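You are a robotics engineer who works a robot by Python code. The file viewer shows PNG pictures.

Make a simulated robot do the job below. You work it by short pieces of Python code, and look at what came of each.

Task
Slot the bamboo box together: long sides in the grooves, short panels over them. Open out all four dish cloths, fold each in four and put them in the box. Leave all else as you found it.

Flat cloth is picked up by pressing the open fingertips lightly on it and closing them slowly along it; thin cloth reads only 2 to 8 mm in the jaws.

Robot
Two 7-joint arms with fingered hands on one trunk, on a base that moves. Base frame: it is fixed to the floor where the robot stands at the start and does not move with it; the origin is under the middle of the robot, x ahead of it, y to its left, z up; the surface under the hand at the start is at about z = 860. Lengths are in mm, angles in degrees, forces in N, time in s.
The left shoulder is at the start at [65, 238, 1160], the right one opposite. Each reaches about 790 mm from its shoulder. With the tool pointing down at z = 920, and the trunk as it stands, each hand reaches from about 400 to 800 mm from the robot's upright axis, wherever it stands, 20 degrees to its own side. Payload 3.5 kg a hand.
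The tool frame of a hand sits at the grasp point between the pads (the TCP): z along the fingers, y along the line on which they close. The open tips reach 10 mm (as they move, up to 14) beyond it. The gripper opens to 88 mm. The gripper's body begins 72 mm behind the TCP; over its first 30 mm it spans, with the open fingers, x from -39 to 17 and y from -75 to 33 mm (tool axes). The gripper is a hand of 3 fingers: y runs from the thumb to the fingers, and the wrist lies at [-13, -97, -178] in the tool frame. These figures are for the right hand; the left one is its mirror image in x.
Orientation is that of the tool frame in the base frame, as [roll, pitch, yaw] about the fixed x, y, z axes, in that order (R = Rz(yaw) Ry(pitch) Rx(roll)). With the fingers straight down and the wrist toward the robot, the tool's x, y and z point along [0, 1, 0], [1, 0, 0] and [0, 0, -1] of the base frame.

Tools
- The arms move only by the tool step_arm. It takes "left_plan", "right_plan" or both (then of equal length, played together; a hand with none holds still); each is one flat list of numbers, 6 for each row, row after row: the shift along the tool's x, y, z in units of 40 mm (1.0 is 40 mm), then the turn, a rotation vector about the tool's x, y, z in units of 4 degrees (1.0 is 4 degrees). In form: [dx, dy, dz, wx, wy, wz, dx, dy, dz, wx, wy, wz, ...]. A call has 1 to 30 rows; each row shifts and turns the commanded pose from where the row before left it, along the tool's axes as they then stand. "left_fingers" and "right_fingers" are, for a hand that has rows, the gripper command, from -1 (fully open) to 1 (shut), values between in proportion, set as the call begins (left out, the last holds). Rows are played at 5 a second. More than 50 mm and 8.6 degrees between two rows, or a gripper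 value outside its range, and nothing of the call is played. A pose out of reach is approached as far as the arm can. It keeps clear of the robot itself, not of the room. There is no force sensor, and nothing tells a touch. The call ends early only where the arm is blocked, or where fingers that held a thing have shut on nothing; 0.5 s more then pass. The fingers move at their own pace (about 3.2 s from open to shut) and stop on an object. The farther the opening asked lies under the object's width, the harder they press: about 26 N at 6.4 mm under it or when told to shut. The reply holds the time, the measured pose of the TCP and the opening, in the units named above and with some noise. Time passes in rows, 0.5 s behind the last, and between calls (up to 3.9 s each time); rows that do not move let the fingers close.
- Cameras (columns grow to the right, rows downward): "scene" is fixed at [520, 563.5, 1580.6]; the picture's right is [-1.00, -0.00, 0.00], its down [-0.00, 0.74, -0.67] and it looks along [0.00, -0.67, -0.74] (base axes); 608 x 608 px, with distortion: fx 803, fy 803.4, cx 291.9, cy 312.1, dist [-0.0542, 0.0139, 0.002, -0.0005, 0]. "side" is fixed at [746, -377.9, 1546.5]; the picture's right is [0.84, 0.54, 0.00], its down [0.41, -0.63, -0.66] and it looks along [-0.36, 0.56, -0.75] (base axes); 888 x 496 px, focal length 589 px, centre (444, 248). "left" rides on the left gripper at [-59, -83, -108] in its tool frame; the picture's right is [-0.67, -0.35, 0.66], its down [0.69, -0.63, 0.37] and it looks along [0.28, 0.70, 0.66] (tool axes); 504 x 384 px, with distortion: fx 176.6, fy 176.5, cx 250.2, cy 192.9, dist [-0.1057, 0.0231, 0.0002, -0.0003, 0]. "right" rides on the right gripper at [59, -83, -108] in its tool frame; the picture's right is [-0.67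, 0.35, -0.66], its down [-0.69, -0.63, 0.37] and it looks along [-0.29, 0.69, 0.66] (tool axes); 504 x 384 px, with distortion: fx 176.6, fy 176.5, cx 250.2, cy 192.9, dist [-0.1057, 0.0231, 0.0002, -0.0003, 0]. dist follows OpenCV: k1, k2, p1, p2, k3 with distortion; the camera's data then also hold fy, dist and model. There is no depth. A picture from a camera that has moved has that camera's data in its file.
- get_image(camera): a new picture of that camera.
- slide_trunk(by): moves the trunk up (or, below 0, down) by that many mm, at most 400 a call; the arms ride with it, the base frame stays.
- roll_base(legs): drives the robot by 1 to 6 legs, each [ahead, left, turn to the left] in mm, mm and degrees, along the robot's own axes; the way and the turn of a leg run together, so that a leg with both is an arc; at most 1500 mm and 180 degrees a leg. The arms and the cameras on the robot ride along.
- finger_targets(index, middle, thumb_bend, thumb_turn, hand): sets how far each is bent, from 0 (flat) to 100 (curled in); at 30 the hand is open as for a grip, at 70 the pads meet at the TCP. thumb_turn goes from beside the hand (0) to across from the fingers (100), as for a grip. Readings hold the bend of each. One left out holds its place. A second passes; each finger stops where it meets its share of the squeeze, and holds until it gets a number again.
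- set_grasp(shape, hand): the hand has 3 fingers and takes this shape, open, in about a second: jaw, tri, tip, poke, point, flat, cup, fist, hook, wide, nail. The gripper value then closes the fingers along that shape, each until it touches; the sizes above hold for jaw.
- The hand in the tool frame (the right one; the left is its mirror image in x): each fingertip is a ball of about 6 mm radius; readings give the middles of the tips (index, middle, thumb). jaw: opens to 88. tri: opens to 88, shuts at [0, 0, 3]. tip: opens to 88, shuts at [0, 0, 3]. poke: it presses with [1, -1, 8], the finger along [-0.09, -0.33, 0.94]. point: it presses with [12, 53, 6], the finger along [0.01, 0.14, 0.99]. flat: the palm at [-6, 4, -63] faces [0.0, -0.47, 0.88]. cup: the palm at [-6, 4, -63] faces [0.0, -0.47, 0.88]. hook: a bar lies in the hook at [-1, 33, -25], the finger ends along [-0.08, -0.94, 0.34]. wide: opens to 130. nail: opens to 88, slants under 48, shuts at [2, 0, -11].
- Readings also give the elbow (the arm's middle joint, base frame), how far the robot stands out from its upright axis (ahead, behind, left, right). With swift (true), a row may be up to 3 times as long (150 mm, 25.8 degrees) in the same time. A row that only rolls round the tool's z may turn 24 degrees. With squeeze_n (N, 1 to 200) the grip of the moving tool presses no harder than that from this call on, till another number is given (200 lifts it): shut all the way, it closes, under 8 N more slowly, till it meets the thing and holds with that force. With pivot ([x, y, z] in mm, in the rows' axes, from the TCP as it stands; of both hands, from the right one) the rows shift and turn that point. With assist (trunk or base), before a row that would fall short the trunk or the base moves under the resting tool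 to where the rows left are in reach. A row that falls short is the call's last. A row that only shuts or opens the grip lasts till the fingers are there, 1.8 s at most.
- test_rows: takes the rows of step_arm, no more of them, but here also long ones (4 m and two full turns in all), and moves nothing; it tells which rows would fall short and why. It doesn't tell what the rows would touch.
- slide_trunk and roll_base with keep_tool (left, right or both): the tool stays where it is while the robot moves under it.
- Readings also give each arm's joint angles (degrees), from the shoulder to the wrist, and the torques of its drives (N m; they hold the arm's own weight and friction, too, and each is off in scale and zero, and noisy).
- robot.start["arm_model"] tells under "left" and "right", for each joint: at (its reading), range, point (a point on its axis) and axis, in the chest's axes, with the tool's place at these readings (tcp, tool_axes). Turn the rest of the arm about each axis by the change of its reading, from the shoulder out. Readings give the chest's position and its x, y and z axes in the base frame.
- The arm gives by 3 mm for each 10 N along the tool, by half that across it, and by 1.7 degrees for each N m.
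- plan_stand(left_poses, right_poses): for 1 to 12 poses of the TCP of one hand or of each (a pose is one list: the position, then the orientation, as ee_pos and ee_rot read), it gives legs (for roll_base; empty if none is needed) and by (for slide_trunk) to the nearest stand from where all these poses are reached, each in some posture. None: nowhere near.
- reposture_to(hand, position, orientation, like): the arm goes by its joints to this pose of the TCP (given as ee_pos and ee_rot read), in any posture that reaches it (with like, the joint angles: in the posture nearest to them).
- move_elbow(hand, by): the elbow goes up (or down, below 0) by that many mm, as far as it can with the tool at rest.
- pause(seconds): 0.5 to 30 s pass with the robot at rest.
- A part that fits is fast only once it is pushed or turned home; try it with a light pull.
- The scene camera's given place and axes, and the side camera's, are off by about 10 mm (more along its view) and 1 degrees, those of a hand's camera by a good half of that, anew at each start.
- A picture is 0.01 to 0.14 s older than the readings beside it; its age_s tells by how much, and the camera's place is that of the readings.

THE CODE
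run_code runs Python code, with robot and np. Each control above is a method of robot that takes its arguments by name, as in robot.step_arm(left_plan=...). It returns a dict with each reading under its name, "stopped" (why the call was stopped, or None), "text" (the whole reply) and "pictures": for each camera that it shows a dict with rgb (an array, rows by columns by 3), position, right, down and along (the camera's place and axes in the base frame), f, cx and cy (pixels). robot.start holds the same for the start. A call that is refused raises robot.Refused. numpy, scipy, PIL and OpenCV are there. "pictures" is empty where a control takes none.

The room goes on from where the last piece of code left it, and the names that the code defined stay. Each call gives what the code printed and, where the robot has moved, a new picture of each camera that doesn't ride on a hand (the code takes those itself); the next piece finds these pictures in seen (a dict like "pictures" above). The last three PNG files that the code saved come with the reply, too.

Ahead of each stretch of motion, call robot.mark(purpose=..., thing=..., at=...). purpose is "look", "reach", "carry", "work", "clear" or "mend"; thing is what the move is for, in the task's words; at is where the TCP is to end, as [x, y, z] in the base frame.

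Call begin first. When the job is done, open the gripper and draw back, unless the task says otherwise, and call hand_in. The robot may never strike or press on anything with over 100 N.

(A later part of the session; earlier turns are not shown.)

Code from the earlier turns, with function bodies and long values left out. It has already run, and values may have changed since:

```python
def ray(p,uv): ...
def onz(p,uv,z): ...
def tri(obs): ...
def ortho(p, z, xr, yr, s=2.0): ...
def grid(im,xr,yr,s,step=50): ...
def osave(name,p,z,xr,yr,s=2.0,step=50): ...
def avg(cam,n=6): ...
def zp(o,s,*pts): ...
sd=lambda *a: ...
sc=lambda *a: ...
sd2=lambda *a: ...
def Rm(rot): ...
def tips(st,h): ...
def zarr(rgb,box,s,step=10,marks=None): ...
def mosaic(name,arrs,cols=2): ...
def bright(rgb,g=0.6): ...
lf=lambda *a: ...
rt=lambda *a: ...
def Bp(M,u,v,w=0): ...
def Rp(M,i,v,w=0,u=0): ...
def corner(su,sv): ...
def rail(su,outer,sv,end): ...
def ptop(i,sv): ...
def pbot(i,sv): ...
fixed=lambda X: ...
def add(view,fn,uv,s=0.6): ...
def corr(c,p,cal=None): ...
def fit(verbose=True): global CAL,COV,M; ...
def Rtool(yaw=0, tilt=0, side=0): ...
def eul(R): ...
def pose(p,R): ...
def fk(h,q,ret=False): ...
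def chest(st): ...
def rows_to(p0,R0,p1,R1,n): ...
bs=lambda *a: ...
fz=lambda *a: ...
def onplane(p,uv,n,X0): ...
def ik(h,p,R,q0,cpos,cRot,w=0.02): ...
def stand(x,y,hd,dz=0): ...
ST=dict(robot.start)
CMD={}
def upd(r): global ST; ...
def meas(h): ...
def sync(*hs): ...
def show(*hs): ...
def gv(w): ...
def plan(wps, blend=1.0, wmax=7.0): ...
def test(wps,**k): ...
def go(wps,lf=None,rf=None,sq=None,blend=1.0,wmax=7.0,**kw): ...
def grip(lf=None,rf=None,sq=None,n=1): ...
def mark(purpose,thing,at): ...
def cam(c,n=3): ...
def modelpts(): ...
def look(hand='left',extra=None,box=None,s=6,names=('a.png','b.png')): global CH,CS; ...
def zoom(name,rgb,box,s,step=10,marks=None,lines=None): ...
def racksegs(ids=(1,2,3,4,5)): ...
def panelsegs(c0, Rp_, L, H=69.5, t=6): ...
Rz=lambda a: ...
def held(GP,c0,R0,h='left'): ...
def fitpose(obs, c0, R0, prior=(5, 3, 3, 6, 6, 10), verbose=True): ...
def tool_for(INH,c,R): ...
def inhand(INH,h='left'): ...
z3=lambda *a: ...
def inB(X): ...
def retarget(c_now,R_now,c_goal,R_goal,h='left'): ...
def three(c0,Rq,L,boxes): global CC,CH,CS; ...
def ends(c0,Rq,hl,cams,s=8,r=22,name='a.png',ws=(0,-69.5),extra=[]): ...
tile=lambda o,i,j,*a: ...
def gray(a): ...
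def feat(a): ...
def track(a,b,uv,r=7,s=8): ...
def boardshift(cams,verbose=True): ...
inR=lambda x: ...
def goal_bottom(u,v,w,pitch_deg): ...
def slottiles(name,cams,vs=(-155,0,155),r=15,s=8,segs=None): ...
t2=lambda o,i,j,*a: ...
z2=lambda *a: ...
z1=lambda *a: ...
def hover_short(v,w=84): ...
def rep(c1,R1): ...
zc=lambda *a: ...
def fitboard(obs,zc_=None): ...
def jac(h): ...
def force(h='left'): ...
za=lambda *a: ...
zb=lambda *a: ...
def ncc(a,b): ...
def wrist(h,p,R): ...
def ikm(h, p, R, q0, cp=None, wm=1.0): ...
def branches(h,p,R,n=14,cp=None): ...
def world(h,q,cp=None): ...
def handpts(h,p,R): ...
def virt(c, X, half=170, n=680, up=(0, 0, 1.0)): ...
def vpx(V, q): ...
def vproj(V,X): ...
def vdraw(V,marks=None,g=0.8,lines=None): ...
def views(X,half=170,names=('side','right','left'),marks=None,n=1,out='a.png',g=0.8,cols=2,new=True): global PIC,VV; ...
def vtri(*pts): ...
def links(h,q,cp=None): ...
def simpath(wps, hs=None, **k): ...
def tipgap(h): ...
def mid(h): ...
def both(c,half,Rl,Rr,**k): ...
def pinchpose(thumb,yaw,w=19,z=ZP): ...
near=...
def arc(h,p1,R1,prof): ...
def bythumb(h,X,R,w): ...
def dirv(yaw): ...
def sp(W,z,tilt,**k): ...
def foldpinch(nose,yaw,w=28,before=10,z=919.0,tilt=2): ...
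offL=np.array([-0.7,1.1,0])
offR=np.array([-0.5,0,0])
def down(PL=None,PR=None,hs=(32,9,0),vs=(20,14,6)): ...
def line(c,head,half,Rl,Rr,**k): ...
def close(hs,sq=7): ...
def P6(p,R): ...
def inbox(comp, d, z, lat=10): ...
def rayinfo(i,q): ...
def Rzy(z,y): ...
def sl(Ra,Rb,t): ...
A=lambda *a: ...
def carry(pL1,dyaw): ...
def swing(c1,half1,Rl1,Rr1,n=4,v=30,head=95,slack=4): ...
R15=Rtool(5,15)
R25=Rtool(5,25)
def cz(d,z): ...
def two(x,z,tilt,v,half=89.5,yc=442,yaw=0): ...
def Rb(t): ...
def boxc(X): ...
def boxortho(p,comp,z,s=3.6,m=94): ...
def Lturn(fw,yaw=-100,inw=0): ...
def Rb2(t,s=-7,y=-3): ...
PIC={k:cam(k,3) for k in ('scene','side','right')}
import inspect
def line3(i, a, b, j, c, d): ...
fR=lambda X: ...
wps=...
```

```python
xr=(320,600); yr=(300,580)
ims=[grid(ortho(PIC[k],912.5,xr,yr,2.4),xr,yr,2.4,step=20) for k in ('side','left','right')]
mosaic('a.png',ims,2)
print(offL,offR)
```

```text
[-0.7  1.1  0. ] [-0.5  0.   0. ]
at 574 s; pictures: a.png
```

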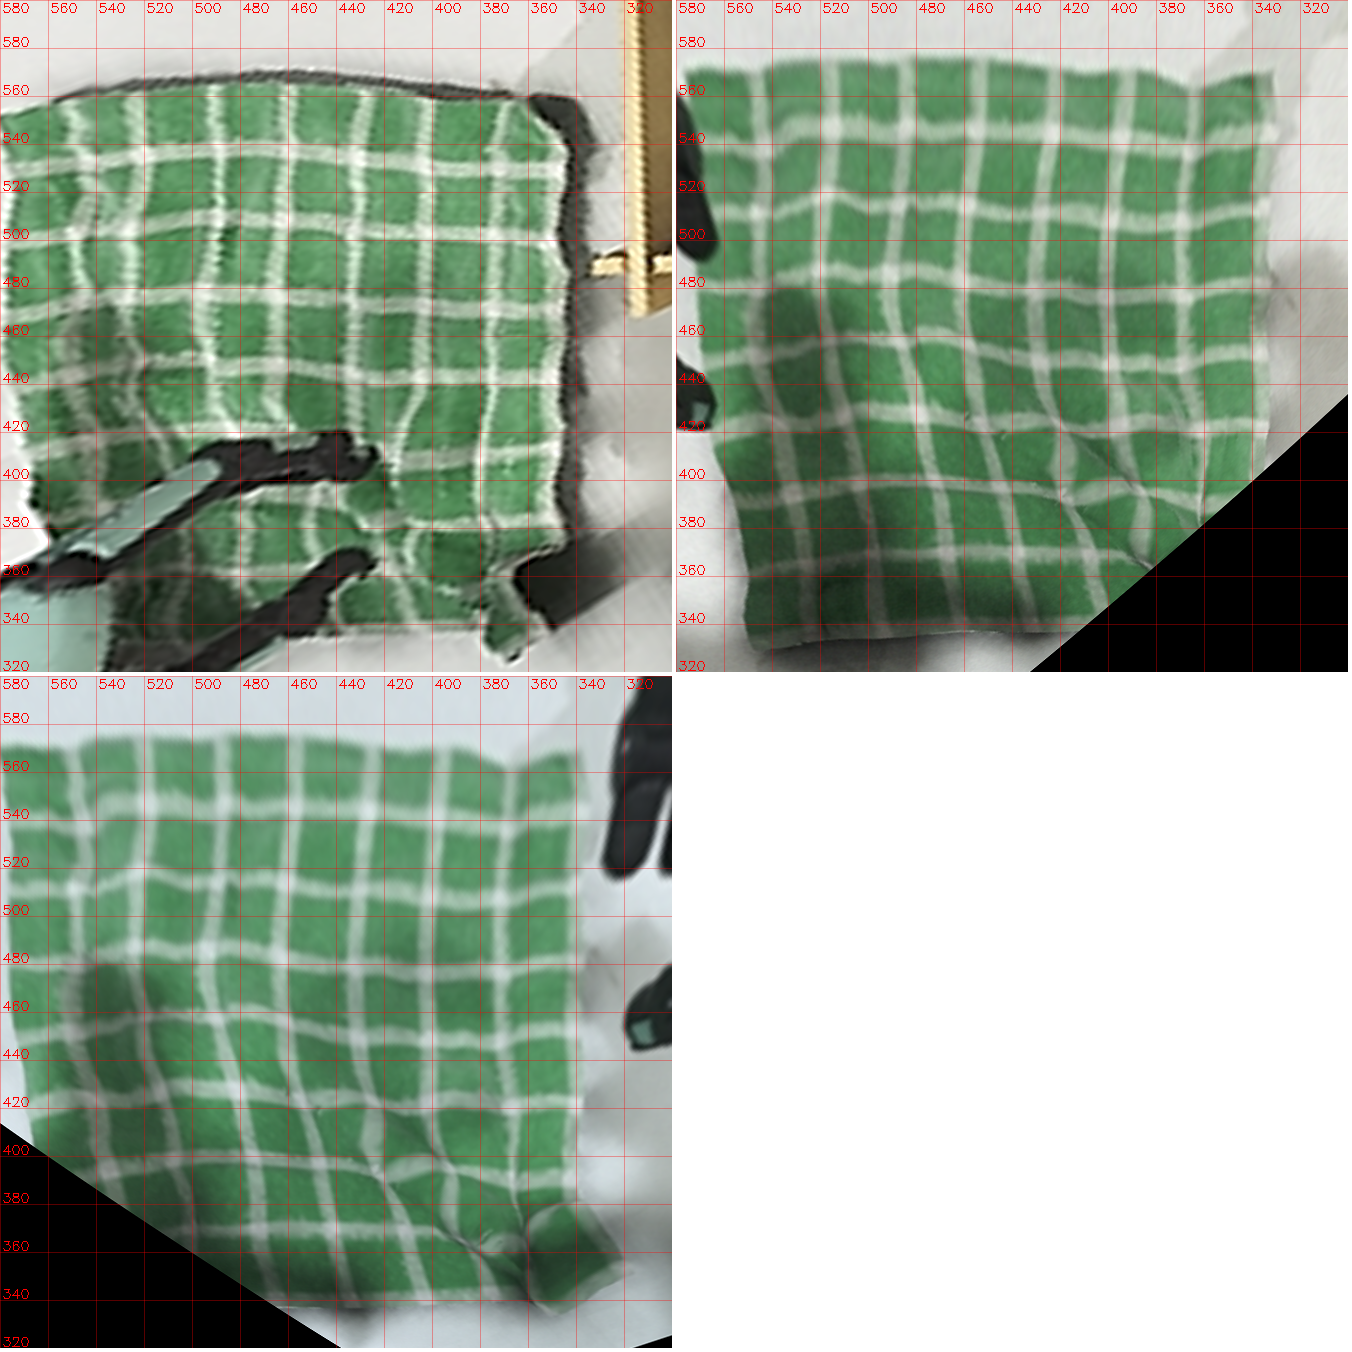

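```python
PL=(A(446.5,546,917.8),Rtool(0,0.3)); PR=(A(444.5,367.5,917.8),Rtool(2,0.3))
wps=down(PL,PR)
test(wps)
mark('reach','green dish cloth, middle line',PR[0])
go(wps,lf=gv(42),rf=gv(42)); show()
print(tips(ST,'left'),tips(ST,'right'))
a,b=near()
```

```text
7 rows: every row is in reach
left pos [443.7, 546.9, 920.9] rot [179.8, 0.4, 90.0] w 41.6 err [-2.1 -0.2  3.1] q [44.0, 40.0, -59.0, 102.0, 48.0, -82.0, 88.0] tips [[-4.8, 27.2, 2.7], [10.0, 27.5, 2.6], [-0.3, -28.0, 1.9]]
right pos [442.3, 368.0, 920.5] rot [179.6, -0.1, 91.9] w 41.0 err [-1.7  0.5  2.7] q [55.0, 32.0, -72.0, 99.0, 51.0, -95.0, 114.0] tips [[5.5, 27.2, 3.5], [-9.6, 27.5, 3.4], [0.0, -26.9, 2.6]]
t 575.3 base [-34.1, 381.1, 5.0] chest [-52.5, 379.4, 1281.9]
[[470.90925905 542.08193053 918.3285357 ]
 [471.20890815 556.88227529 918.32625717]
 [415.70680282 546.58606066 918.9044164 ]] [[469.32625963 374.40535072 917.19957992]
 [470.12603798 359.32342053 917.27531725]
 [415.43342435 367.11361208 917.7122717 ]]
at 575 s; pictures: scene, side, a.png
```

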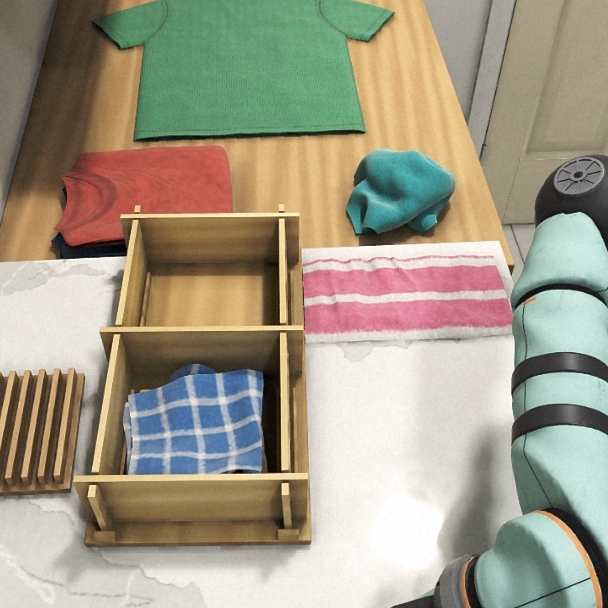

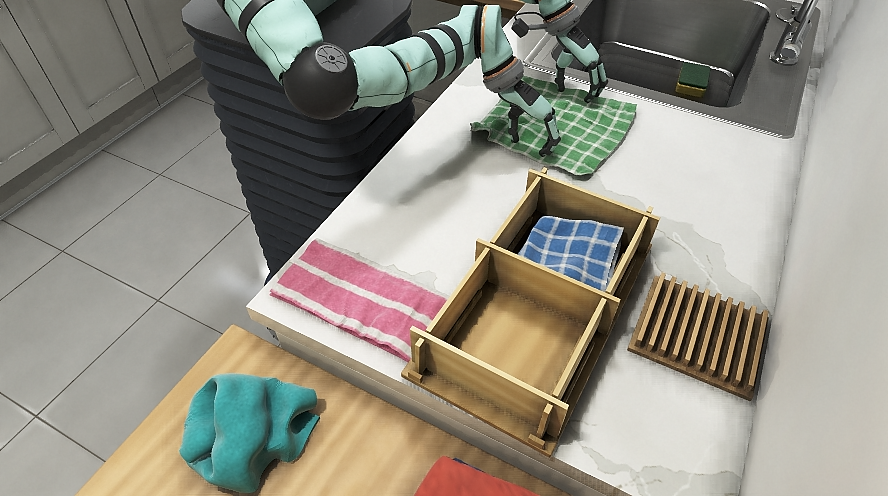

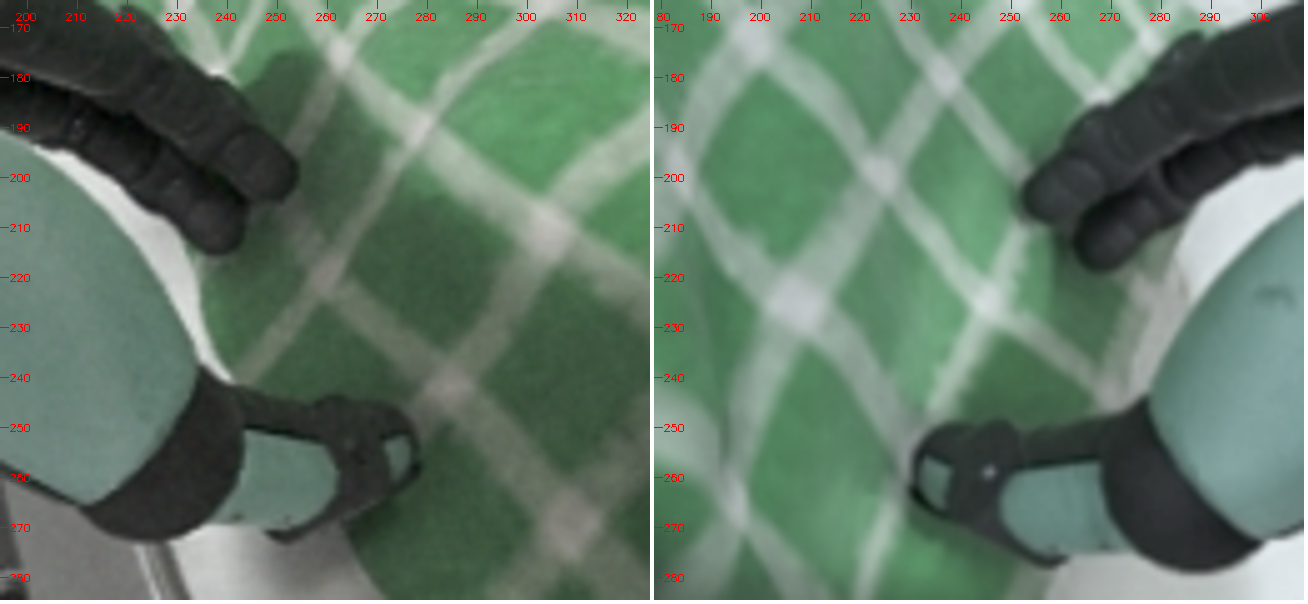

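```python
go([dict(left=(CMD['left'][0]+A(1.5,0,-1.3),CMD['left'][1]),right=(CMD['right'][0]+A(0.8,0,-0.8),CMD['right'][1]),v=3)])
show()
close(['left','right'],sq=7); show()
a,b=near()
```

```text
left pos [445.1, 547.3, 920.8] rot [179.7, 0.4, 90.0] w 42.4 err [-2.2  0.2  4.3] q [45.0, 40.0, -59.0, 101.0, 48.0, -82.0, 88.0] tips [[-4.8, 27.2, 2.7], [9.3, 25.8, 3.1], [0.6, -29.2, 1.5]]
right pos [442.9, 368.4, 920.6] rot [179.6, -0.1, 92.0] w 41.4 err [-1.9  0.9  3.6] q [55.0, 32.0, -72.0, 99.0, 51.0, -94.0, 114.0] tips [[5.5, 27.2, 3.5], [-9.6, 27.5, 3.4], [0.0, -28.3, 2.5]]
t 576.1 base [-34.1, 381.1, 5.0] chest [-53.3, 379.6, 1281.8]
gap [12.1, 11.2] 578.6
left pos [445.0, 545.4, 921.5] rot [179.9, 0.5, 90.0] w 0.0 err [-2.3 -1.7  5. ] q [45.0, 40.0, -59.0, 101.0, 48.0, -82.0, 88.0] tips [[-4.0, 0.3, 3.2], [9.3, 0.7, 3.0], [0.6, -11.6, 3.6]]
right pos [442.7, 368.6, 921.2] rot [179.7, -0.2, 92.0] w 0.0 err [-2.1  1.1  4.2] q [56.0, 32.0, -72.0, 99.0, 51.0, -94.0, 114.0] tips [[4.0, 2.6, 4.1], [-10.4, -0.1, 4.1], [-1.3, -9.9, 2.8]]
t 578.6 base [-34.1, 381.1, 5.0] chest [-53.8, 379.2, 1281.8]
at 579 s; pictures: scene, side, a.png
```

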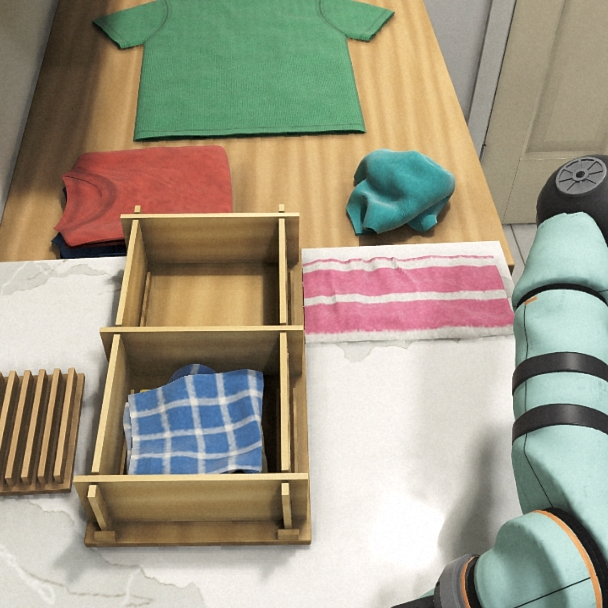

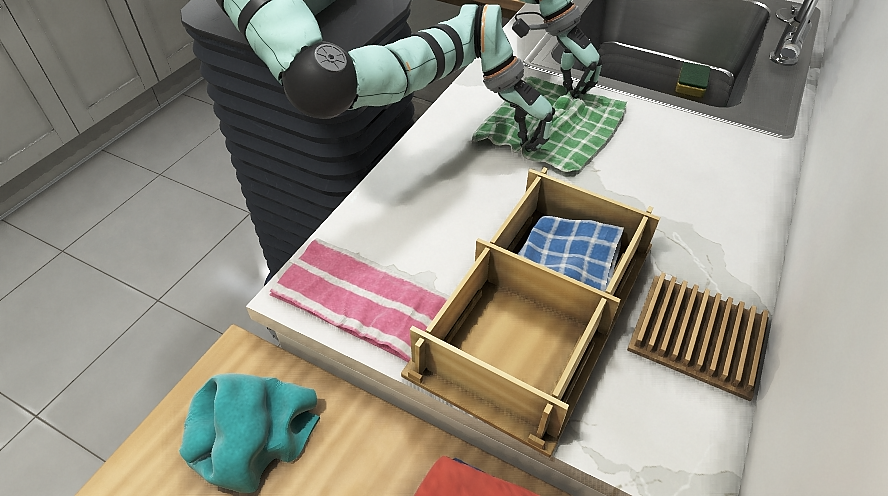

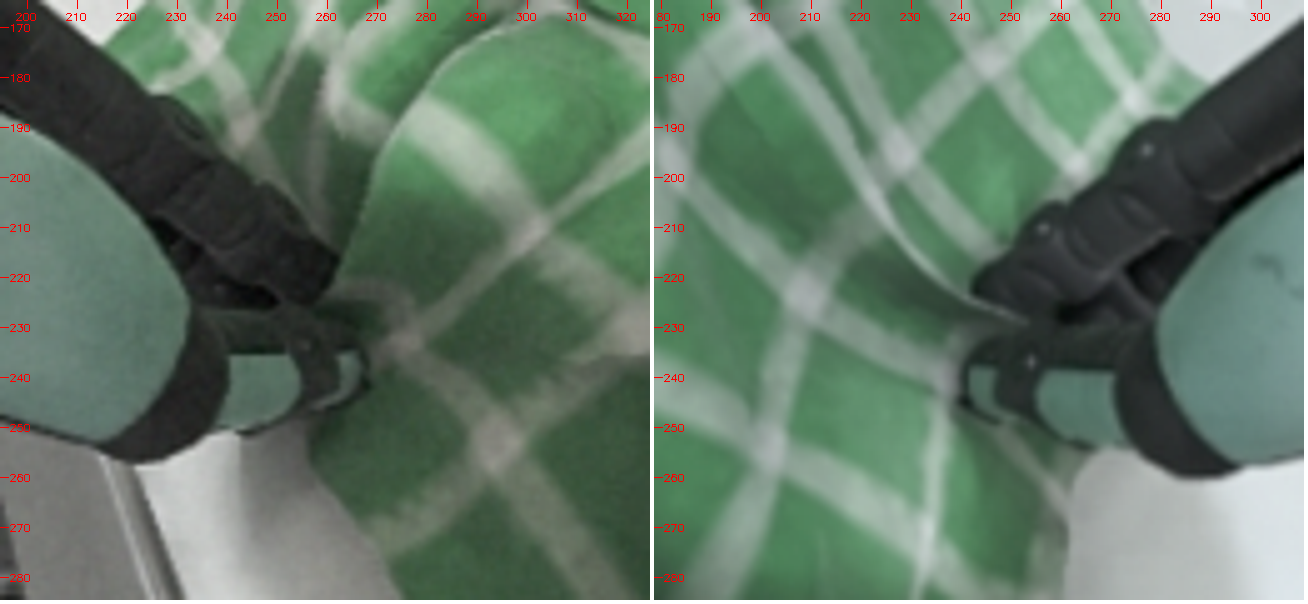

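```python
mark('work','green dish cloth, first fold',A(515,362,1068))
go([two(445,935,0.3,9,half=89,yc=457),two(450,975,1,18,half=89,yc=456),two(478,1040,3,26,yc=453),two(515,1068,6,20,yc=450)])
show(); print(tipgap('left'),tipgap('right'))
```

```text
left pos [513.9, 540.4, 1069.5] rot [174.4, 0.5, 88.6] w 0.0 err [-1.1  0.9  1.5] q [60.0, 42.0, -52.0, 100.0, 64.0, -91.0, 84.0] tips [[-4.0, 0.3, 3.2], [9.3, 0.7, 3.0], [1.6, -10.8, 2.8]]
right pos [514.5, 360.5, 1070.6] rot [173.8, 0.0, 90.6] w 0.0 err [-0.5  0.   2.6] q [69.0, 37.0, -63.0, 100.0, 66.0, -103.0, 109.0] tips [[5.7, 1.3, 2.9], [-9.0, 1.4, 4.5], [-1.3, -9.9, 2.8]]
t 581.5 base [-34.1, 381.1, 5.0] chest [-50.9, 379.7, 1281.5]
11.3 11.2
at 582 s; pictures: scene, side
```

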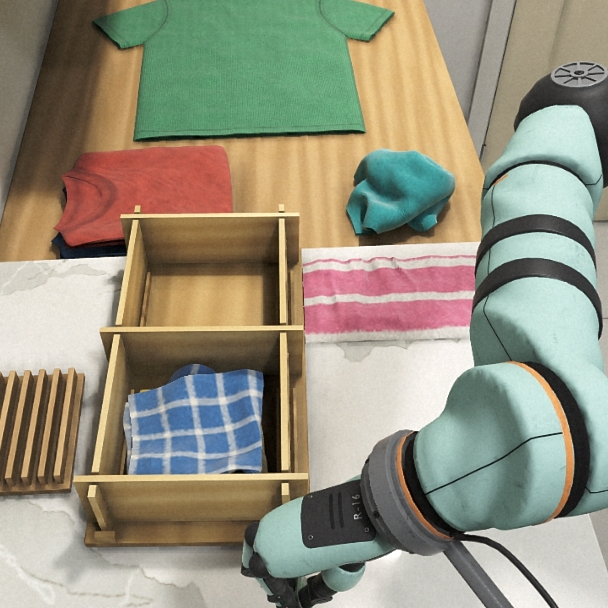

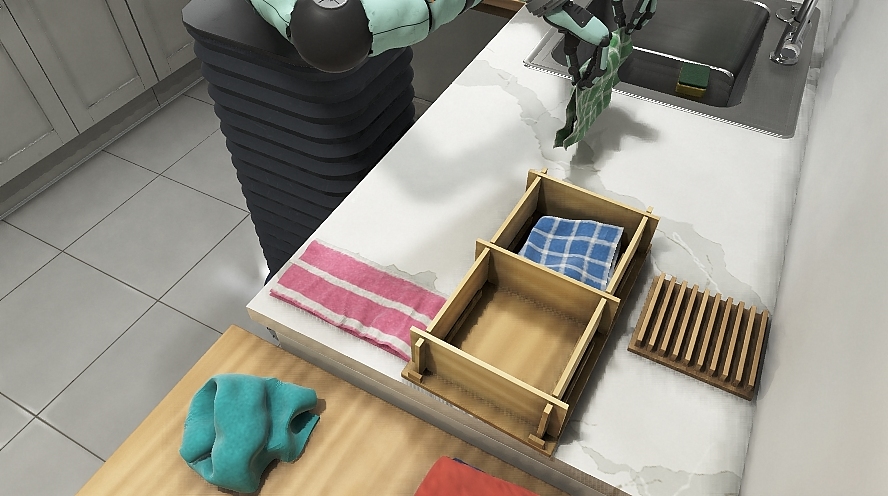

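```python
views(A(515,450,1000),150,names=('side','scene','left','right'),n=1)
```

```text
at 582 s; pictures: a.png
```

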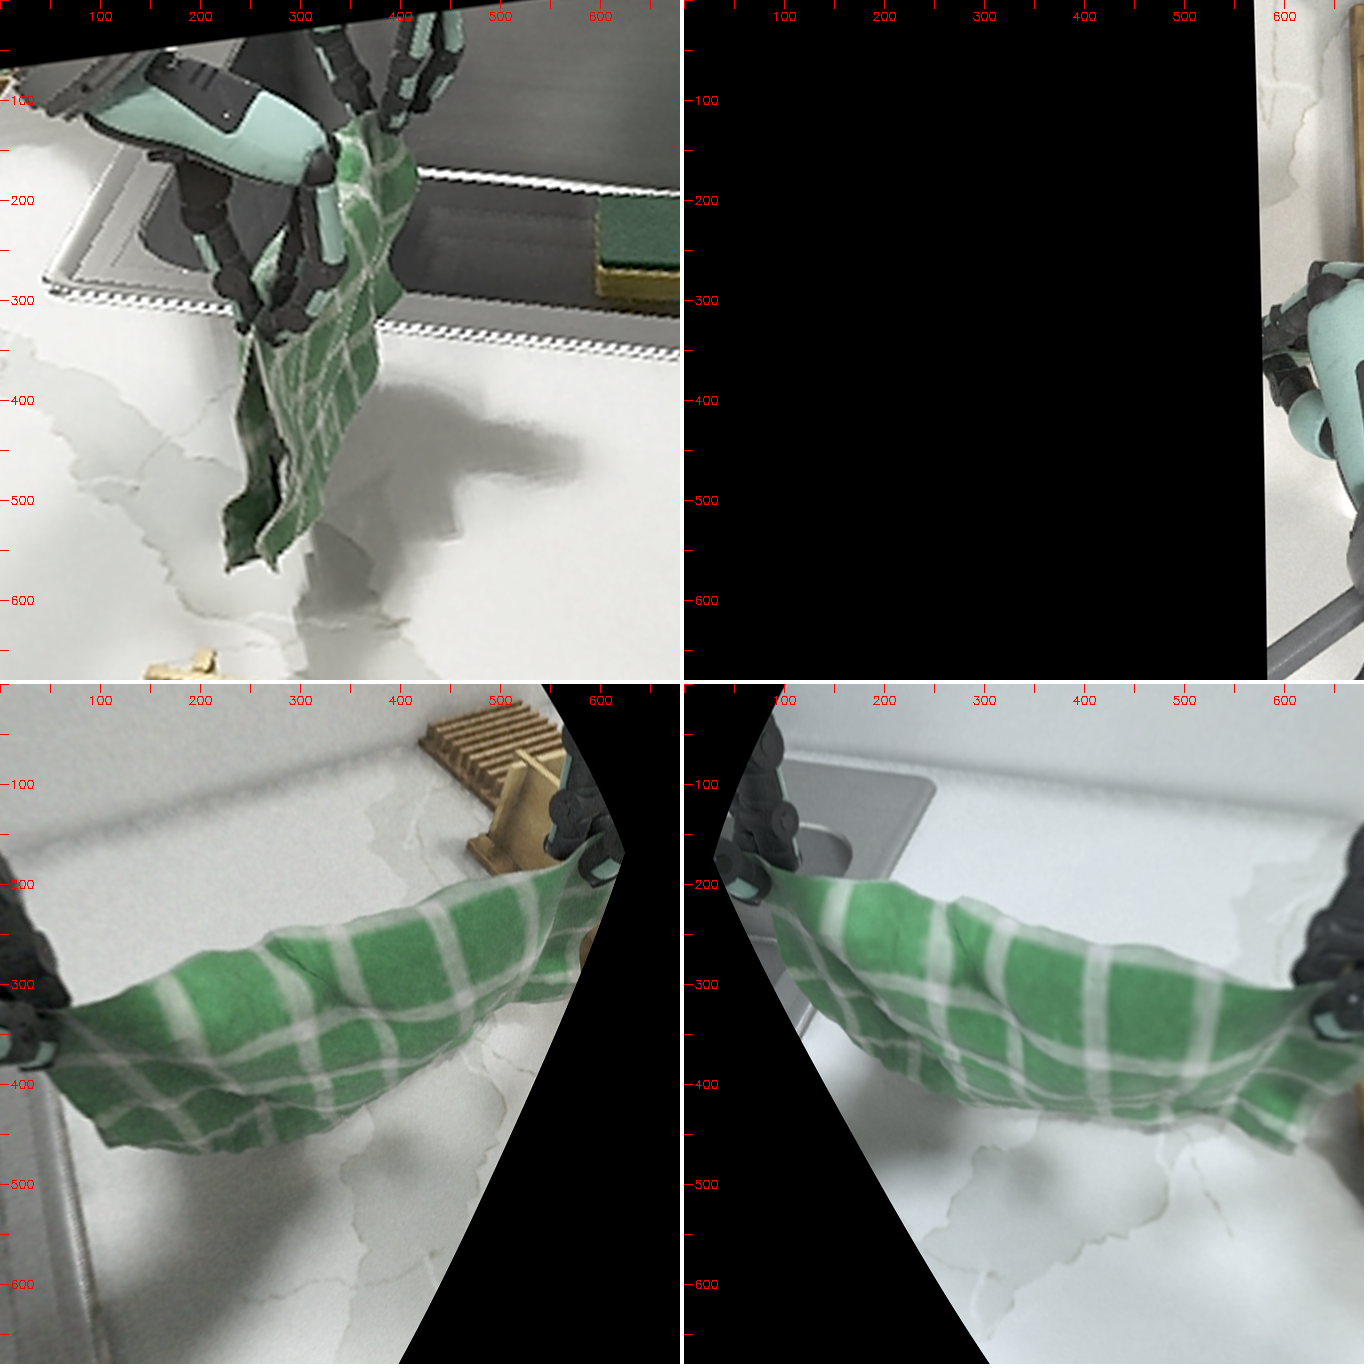

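```python
x0=532; kw=dict(half=90.3,yc=448)
go([two(x0,1036,12,16,**kw),two(x0-50,1008,18,20,**kw),two(x0-121,940,30,22,**kw),two(x0-136,927,33,10,**kw)])
show()
views(A(455,450,915),140,names=('side','left','right'),n=2)
```

```text
left pos [393.7, 537.9, 928.8] rot [147.5, 0.4, 88.9] w 0.0 err [-2.3 -0.4  1.8] q [26.0, 42.0, -65.0, 116.0, -9.0, -78.0, 108.0] tips [[-4.0, 0.3, 3.2], [9.3, 0.7, 3.0], [1.6, -10.8, 2.8]]
right pos [394.8, 358.6, 929.3] rot [147.0, -0.1, 90.9] w 0.0 err [-1.2  0.9  2.3] q [43.0, 30.0, -84.0, 111.0, 11.0, -114.0, 137.0] tips [[5.1, 0.3, 3.1], [-9.0, 1.4, 4.5], [-1.3, -9.9, 2.8]]
t 585.2 base [-34.1, 381.1, 5.0] chest [-52.6, 379.8, 1281.5]
at 585 s; pictures: scene, side, a.png
```

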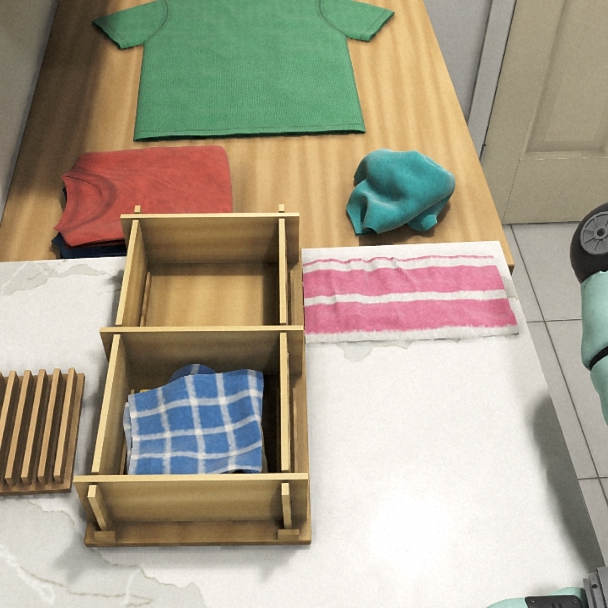

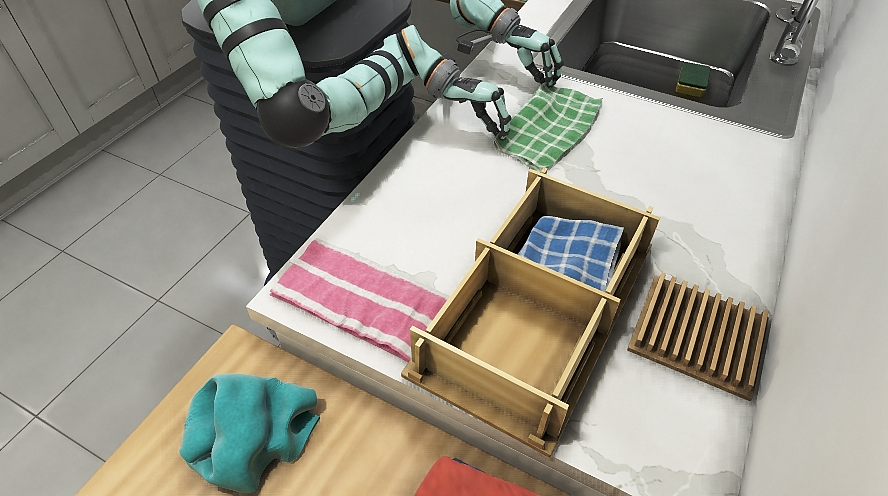

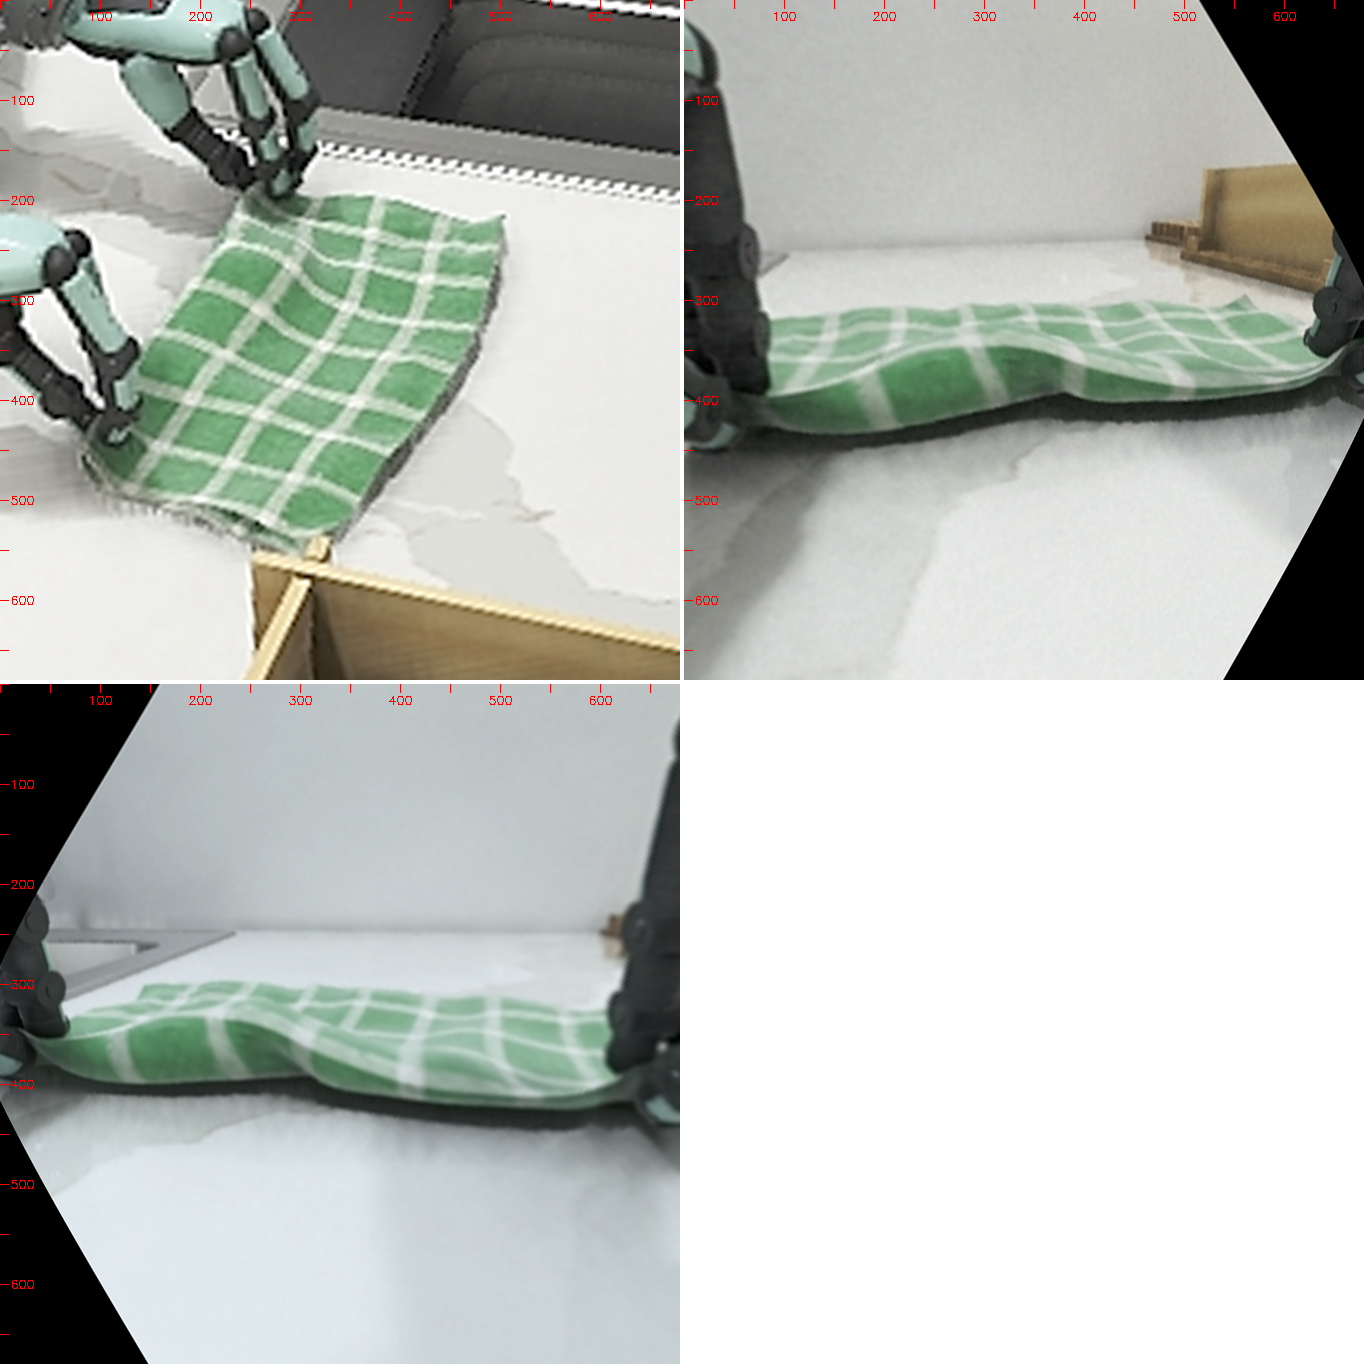

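```python
mark('clear','green dish cloth',A(376,358,956))
go([two(x0-137,928,33,1.0,**kw),two(x0-150,938,24,9,**kw),two(x0-156,956,3,14,**kw)],lf=gv(24),rf=gv(24))
show()
views(A(445,450,915),140,names=('side','left','right'),n=2)
```

```text
left pos [373.8, 538.6, 958.0] rot [177.5, 0.3, 89.0] w 23.7 err [-2.2  0.3  2. ] q [36.0, 43.0, -54.0, 122.0, 48.0, -99.0, 96.0] tips [[-5.0, 17.3, 2.5], [9.0, 17.6, 3.7], [0.3, -19.4, 3.4]]
right pos [375.2, 357.8, 958.1] rot [177.0, 0.0, 90.9] w 25.0 err [-0.8  0.1  2.1] q [45.0, 32.0, -65.0, 118.0, 54.0, -119.0, 124.0] tips [[4.7, 18.2, 3.9], [-9.1, 17.8, 3.2], [-0.3, -19.1, 2.6]]
t 587.9 base [-34.1, 381.1, 5.0] chest [-51.9, 379.5, 1280.9]
at 588 s; pictures: scene, side, a.png
```

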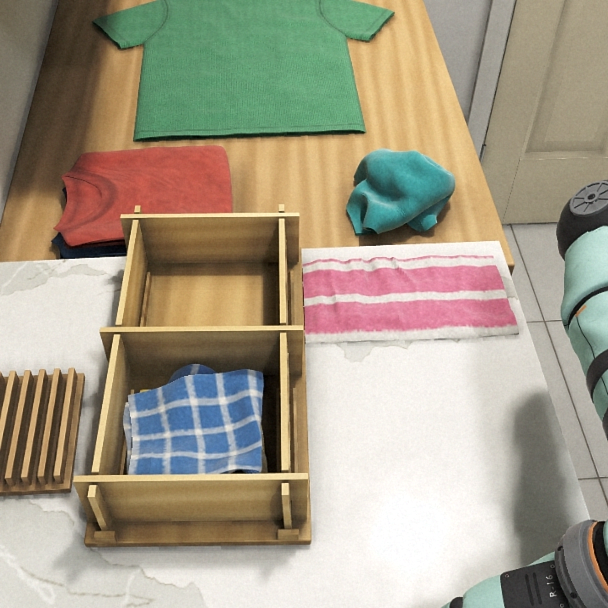

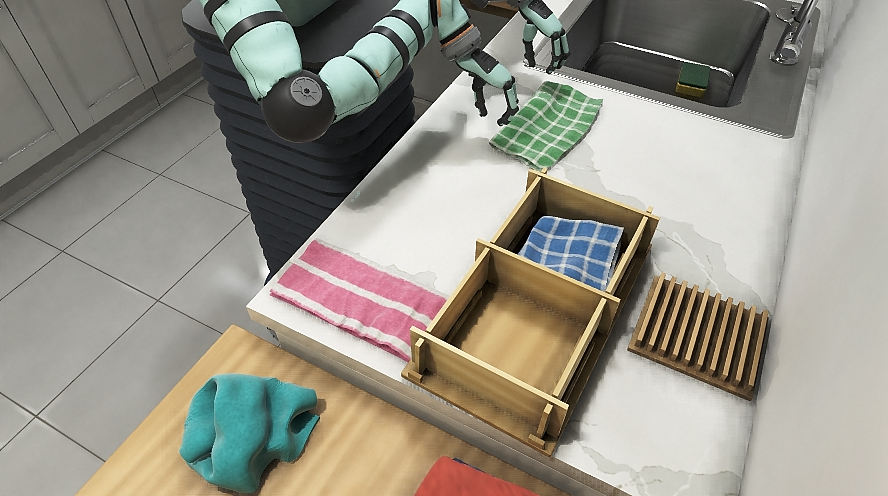

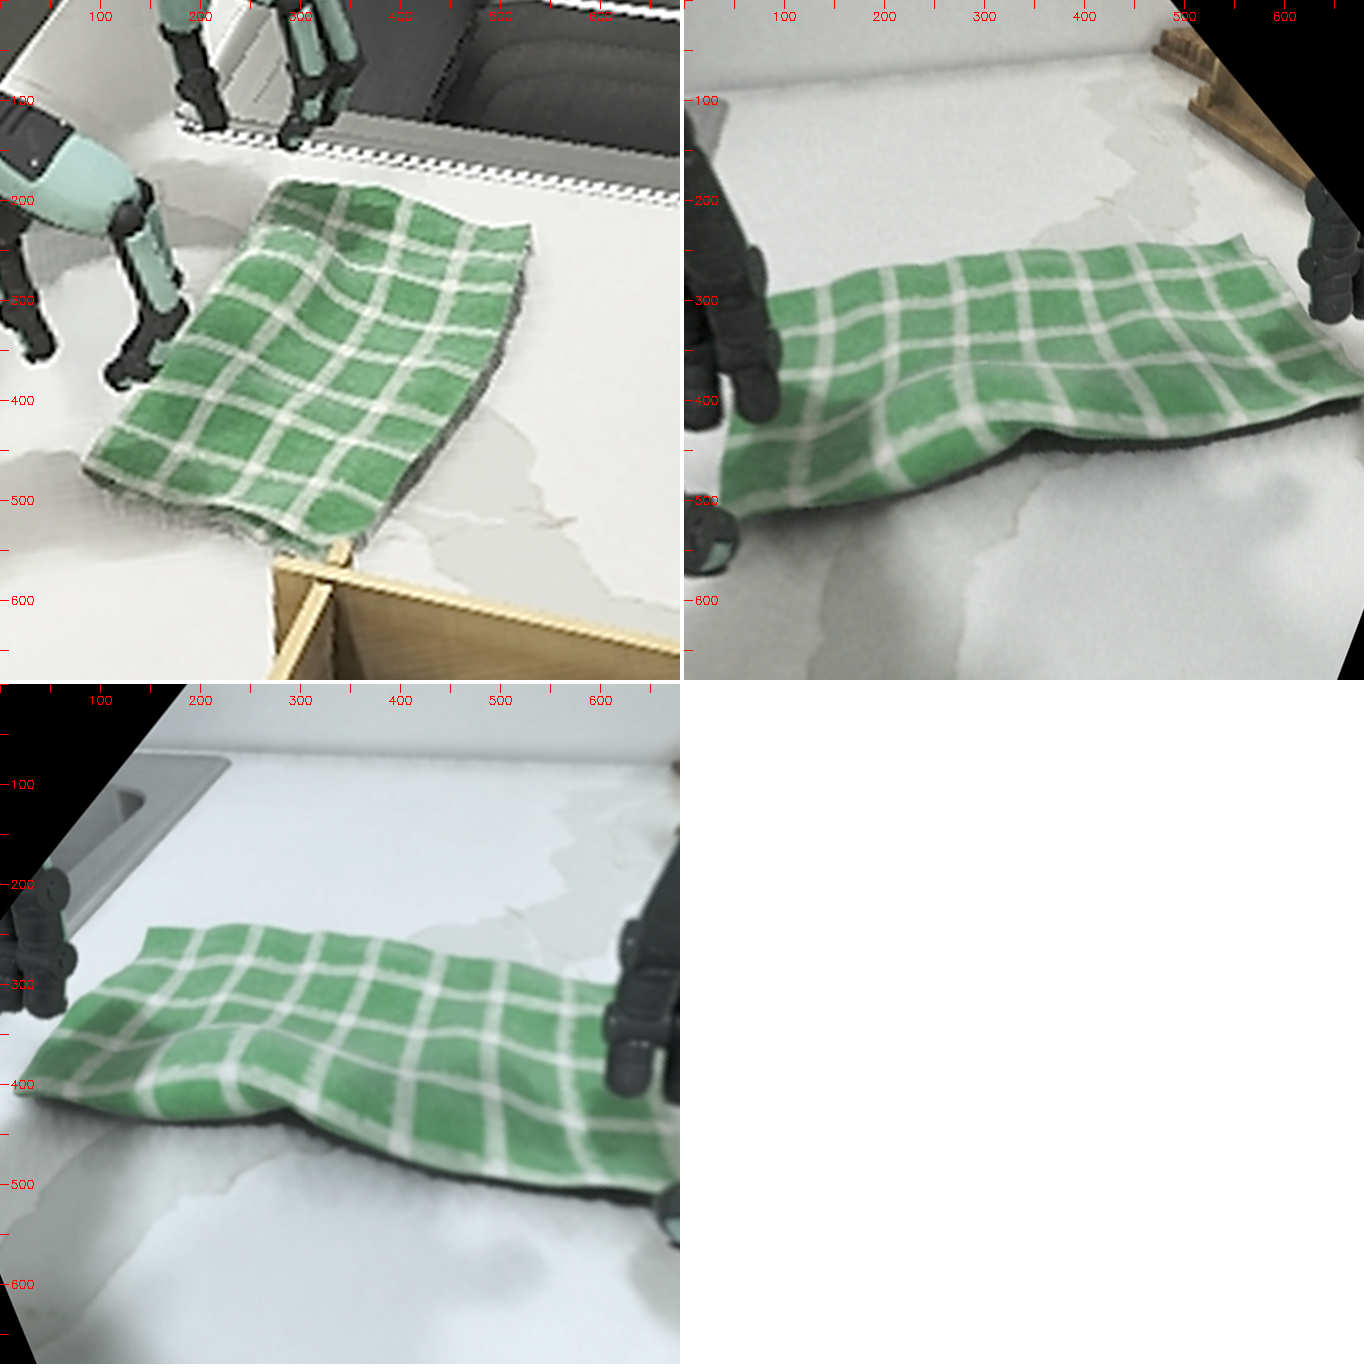

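```python
print('bulge',vtri((0,(247,285)),(1,(288,410)),(2,(232,388))), vtri((0,(290,310)),(1,(280,365)),(2,(250,342))))
print('fold mid',vtri((0,(205,320)),(1,(380,430)),(2,(315,430))))
xr=(350,530); yr=(310,590)
ims=[grid(ortho(PIC[k],915,xr,yr,2.4),xr,yr,2.4,step=20) for k in ('side','left','right')]
mosaic('a.png',ims,2)
```

```text
bulge (array([400.2, 475.4, 923.3]), [[3.7, -3.2], [4.2, 1.5], [1.3, 5.4]]) (array([422.5, 474.4, 921.4]), [[5.5, -5.3], [4.9, 1.5], [1.2, 8.7]])
fold mid (array([391.5, 446.2, 918.8]), [[2.8, -1.5], [2.8, -0.1], [-0.6, 3.4]])
at 588 s; pictures: a.png
```

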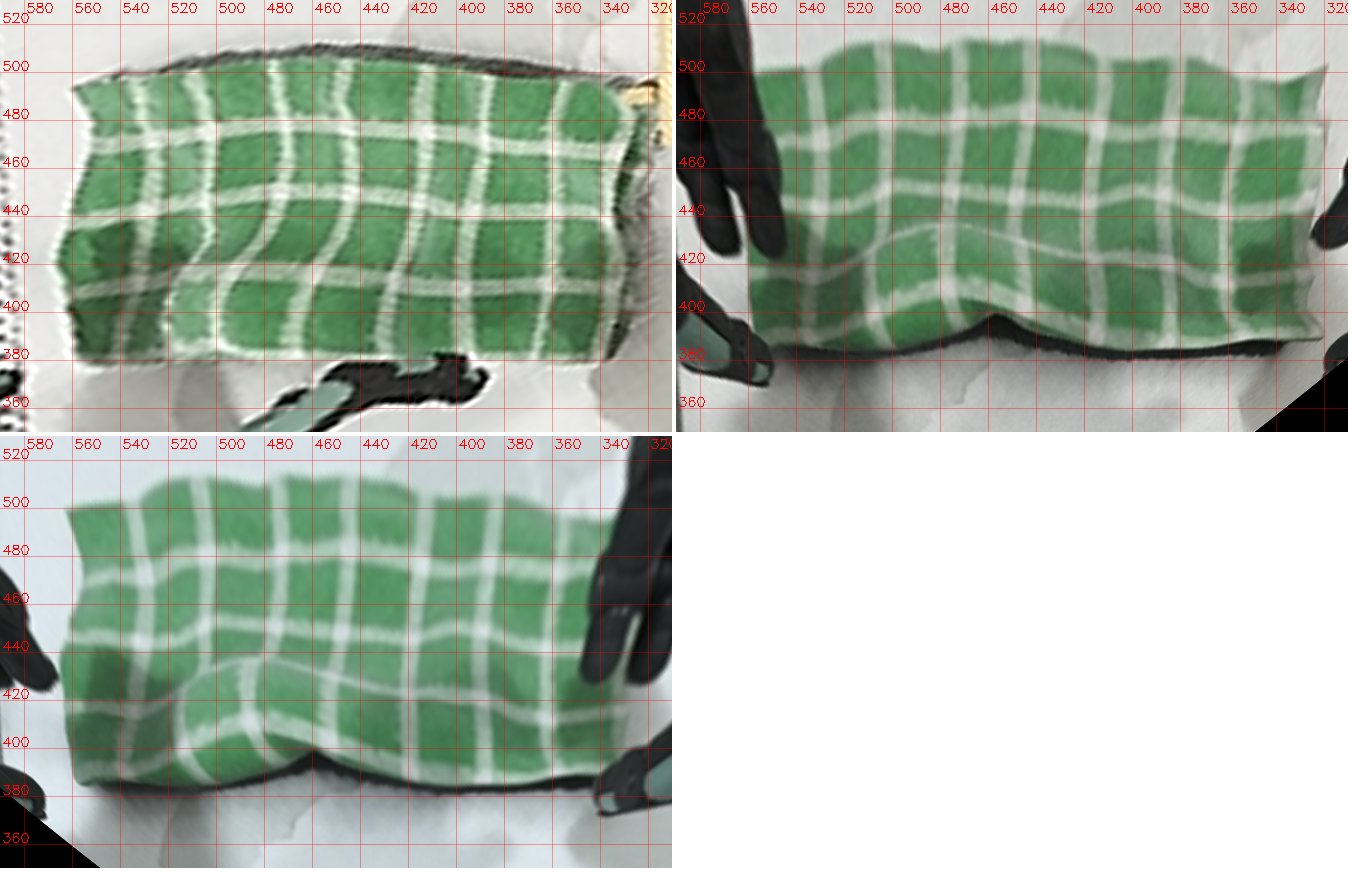

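```python
RLp=Rtool(-3,-2)
wps=[dict(left=(A(381,512,951),Rtool(-2,1)),right=(A(398,345,966),Rtool(32,1)),v=22),
     dict(left=(A(386,481,936),RLp),right=(A(414,350,966),Rtool(62,0)),v=20),
     dict(left=(A(386,479,918.3),RLp),right=(A(424,358,964),Rtool(82,0)),v=8,hold=2),
     dict(left=(A(384,486,950),RLp),right=(A(427,372,962),Rtool(90,0.3)),v=18),
     dict(left=(A(390,600,1030),Rtool(-18,12)),right=(A(428,444.5,952),Rtool(90,0.3)),v=34)]
test(wps); simpath(wps)
mark('work','green dish cloth, press the fold flat',A(386,479,918.3))
go(wps,rf=gv(44)); show()
views(A(445,445,915),140,names=('side','left','right'),n=2)
```

```text
19 rows: every row is in reach
left lowest elbow [ 164.  751. 1086.] min wrist z 1108.0 max err 0.0 end q [ 34.  63. -44. 127.  52. -68.  67.]
right lowest elbow [ 248.   50. 1111.] min wrist z 1129.0 max err 0.0 end q [ 62.  28. -66.  79. 102. -61. -16.]
left pos [389.6, 600.4, 1031.8] rot [168.2, 0.3, 71.8] w 23.7 err [-0.4  0.4  1.8] q [34.0, 64.0, -44.0, 128.0, 52.0, -68.0, 68.0] tips [[-5.0, 17.3, 2.5], [9.0, 17.6, 3.7], [0.3, -19.4, 3.4]]
right pos [427.1, 444.9, 954.3] rot [179.8, -0.1, 179.5] w 42.9 err [-0.9  0.4  2.3] q [66.0, 31.0, -73.0, 81.0, 104.0, -55.0, -16.0] tips [[5.2, 29.3, 2.1], [-8.7, 27.4, 2.9], [0.2, -28.6, 3.2]]
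t 592.2 base [-34.1, 381.0, 5.0] chest [-51.3, 380.0, 1280.5]
at 592 s; pictures: scene, side, a.png
```

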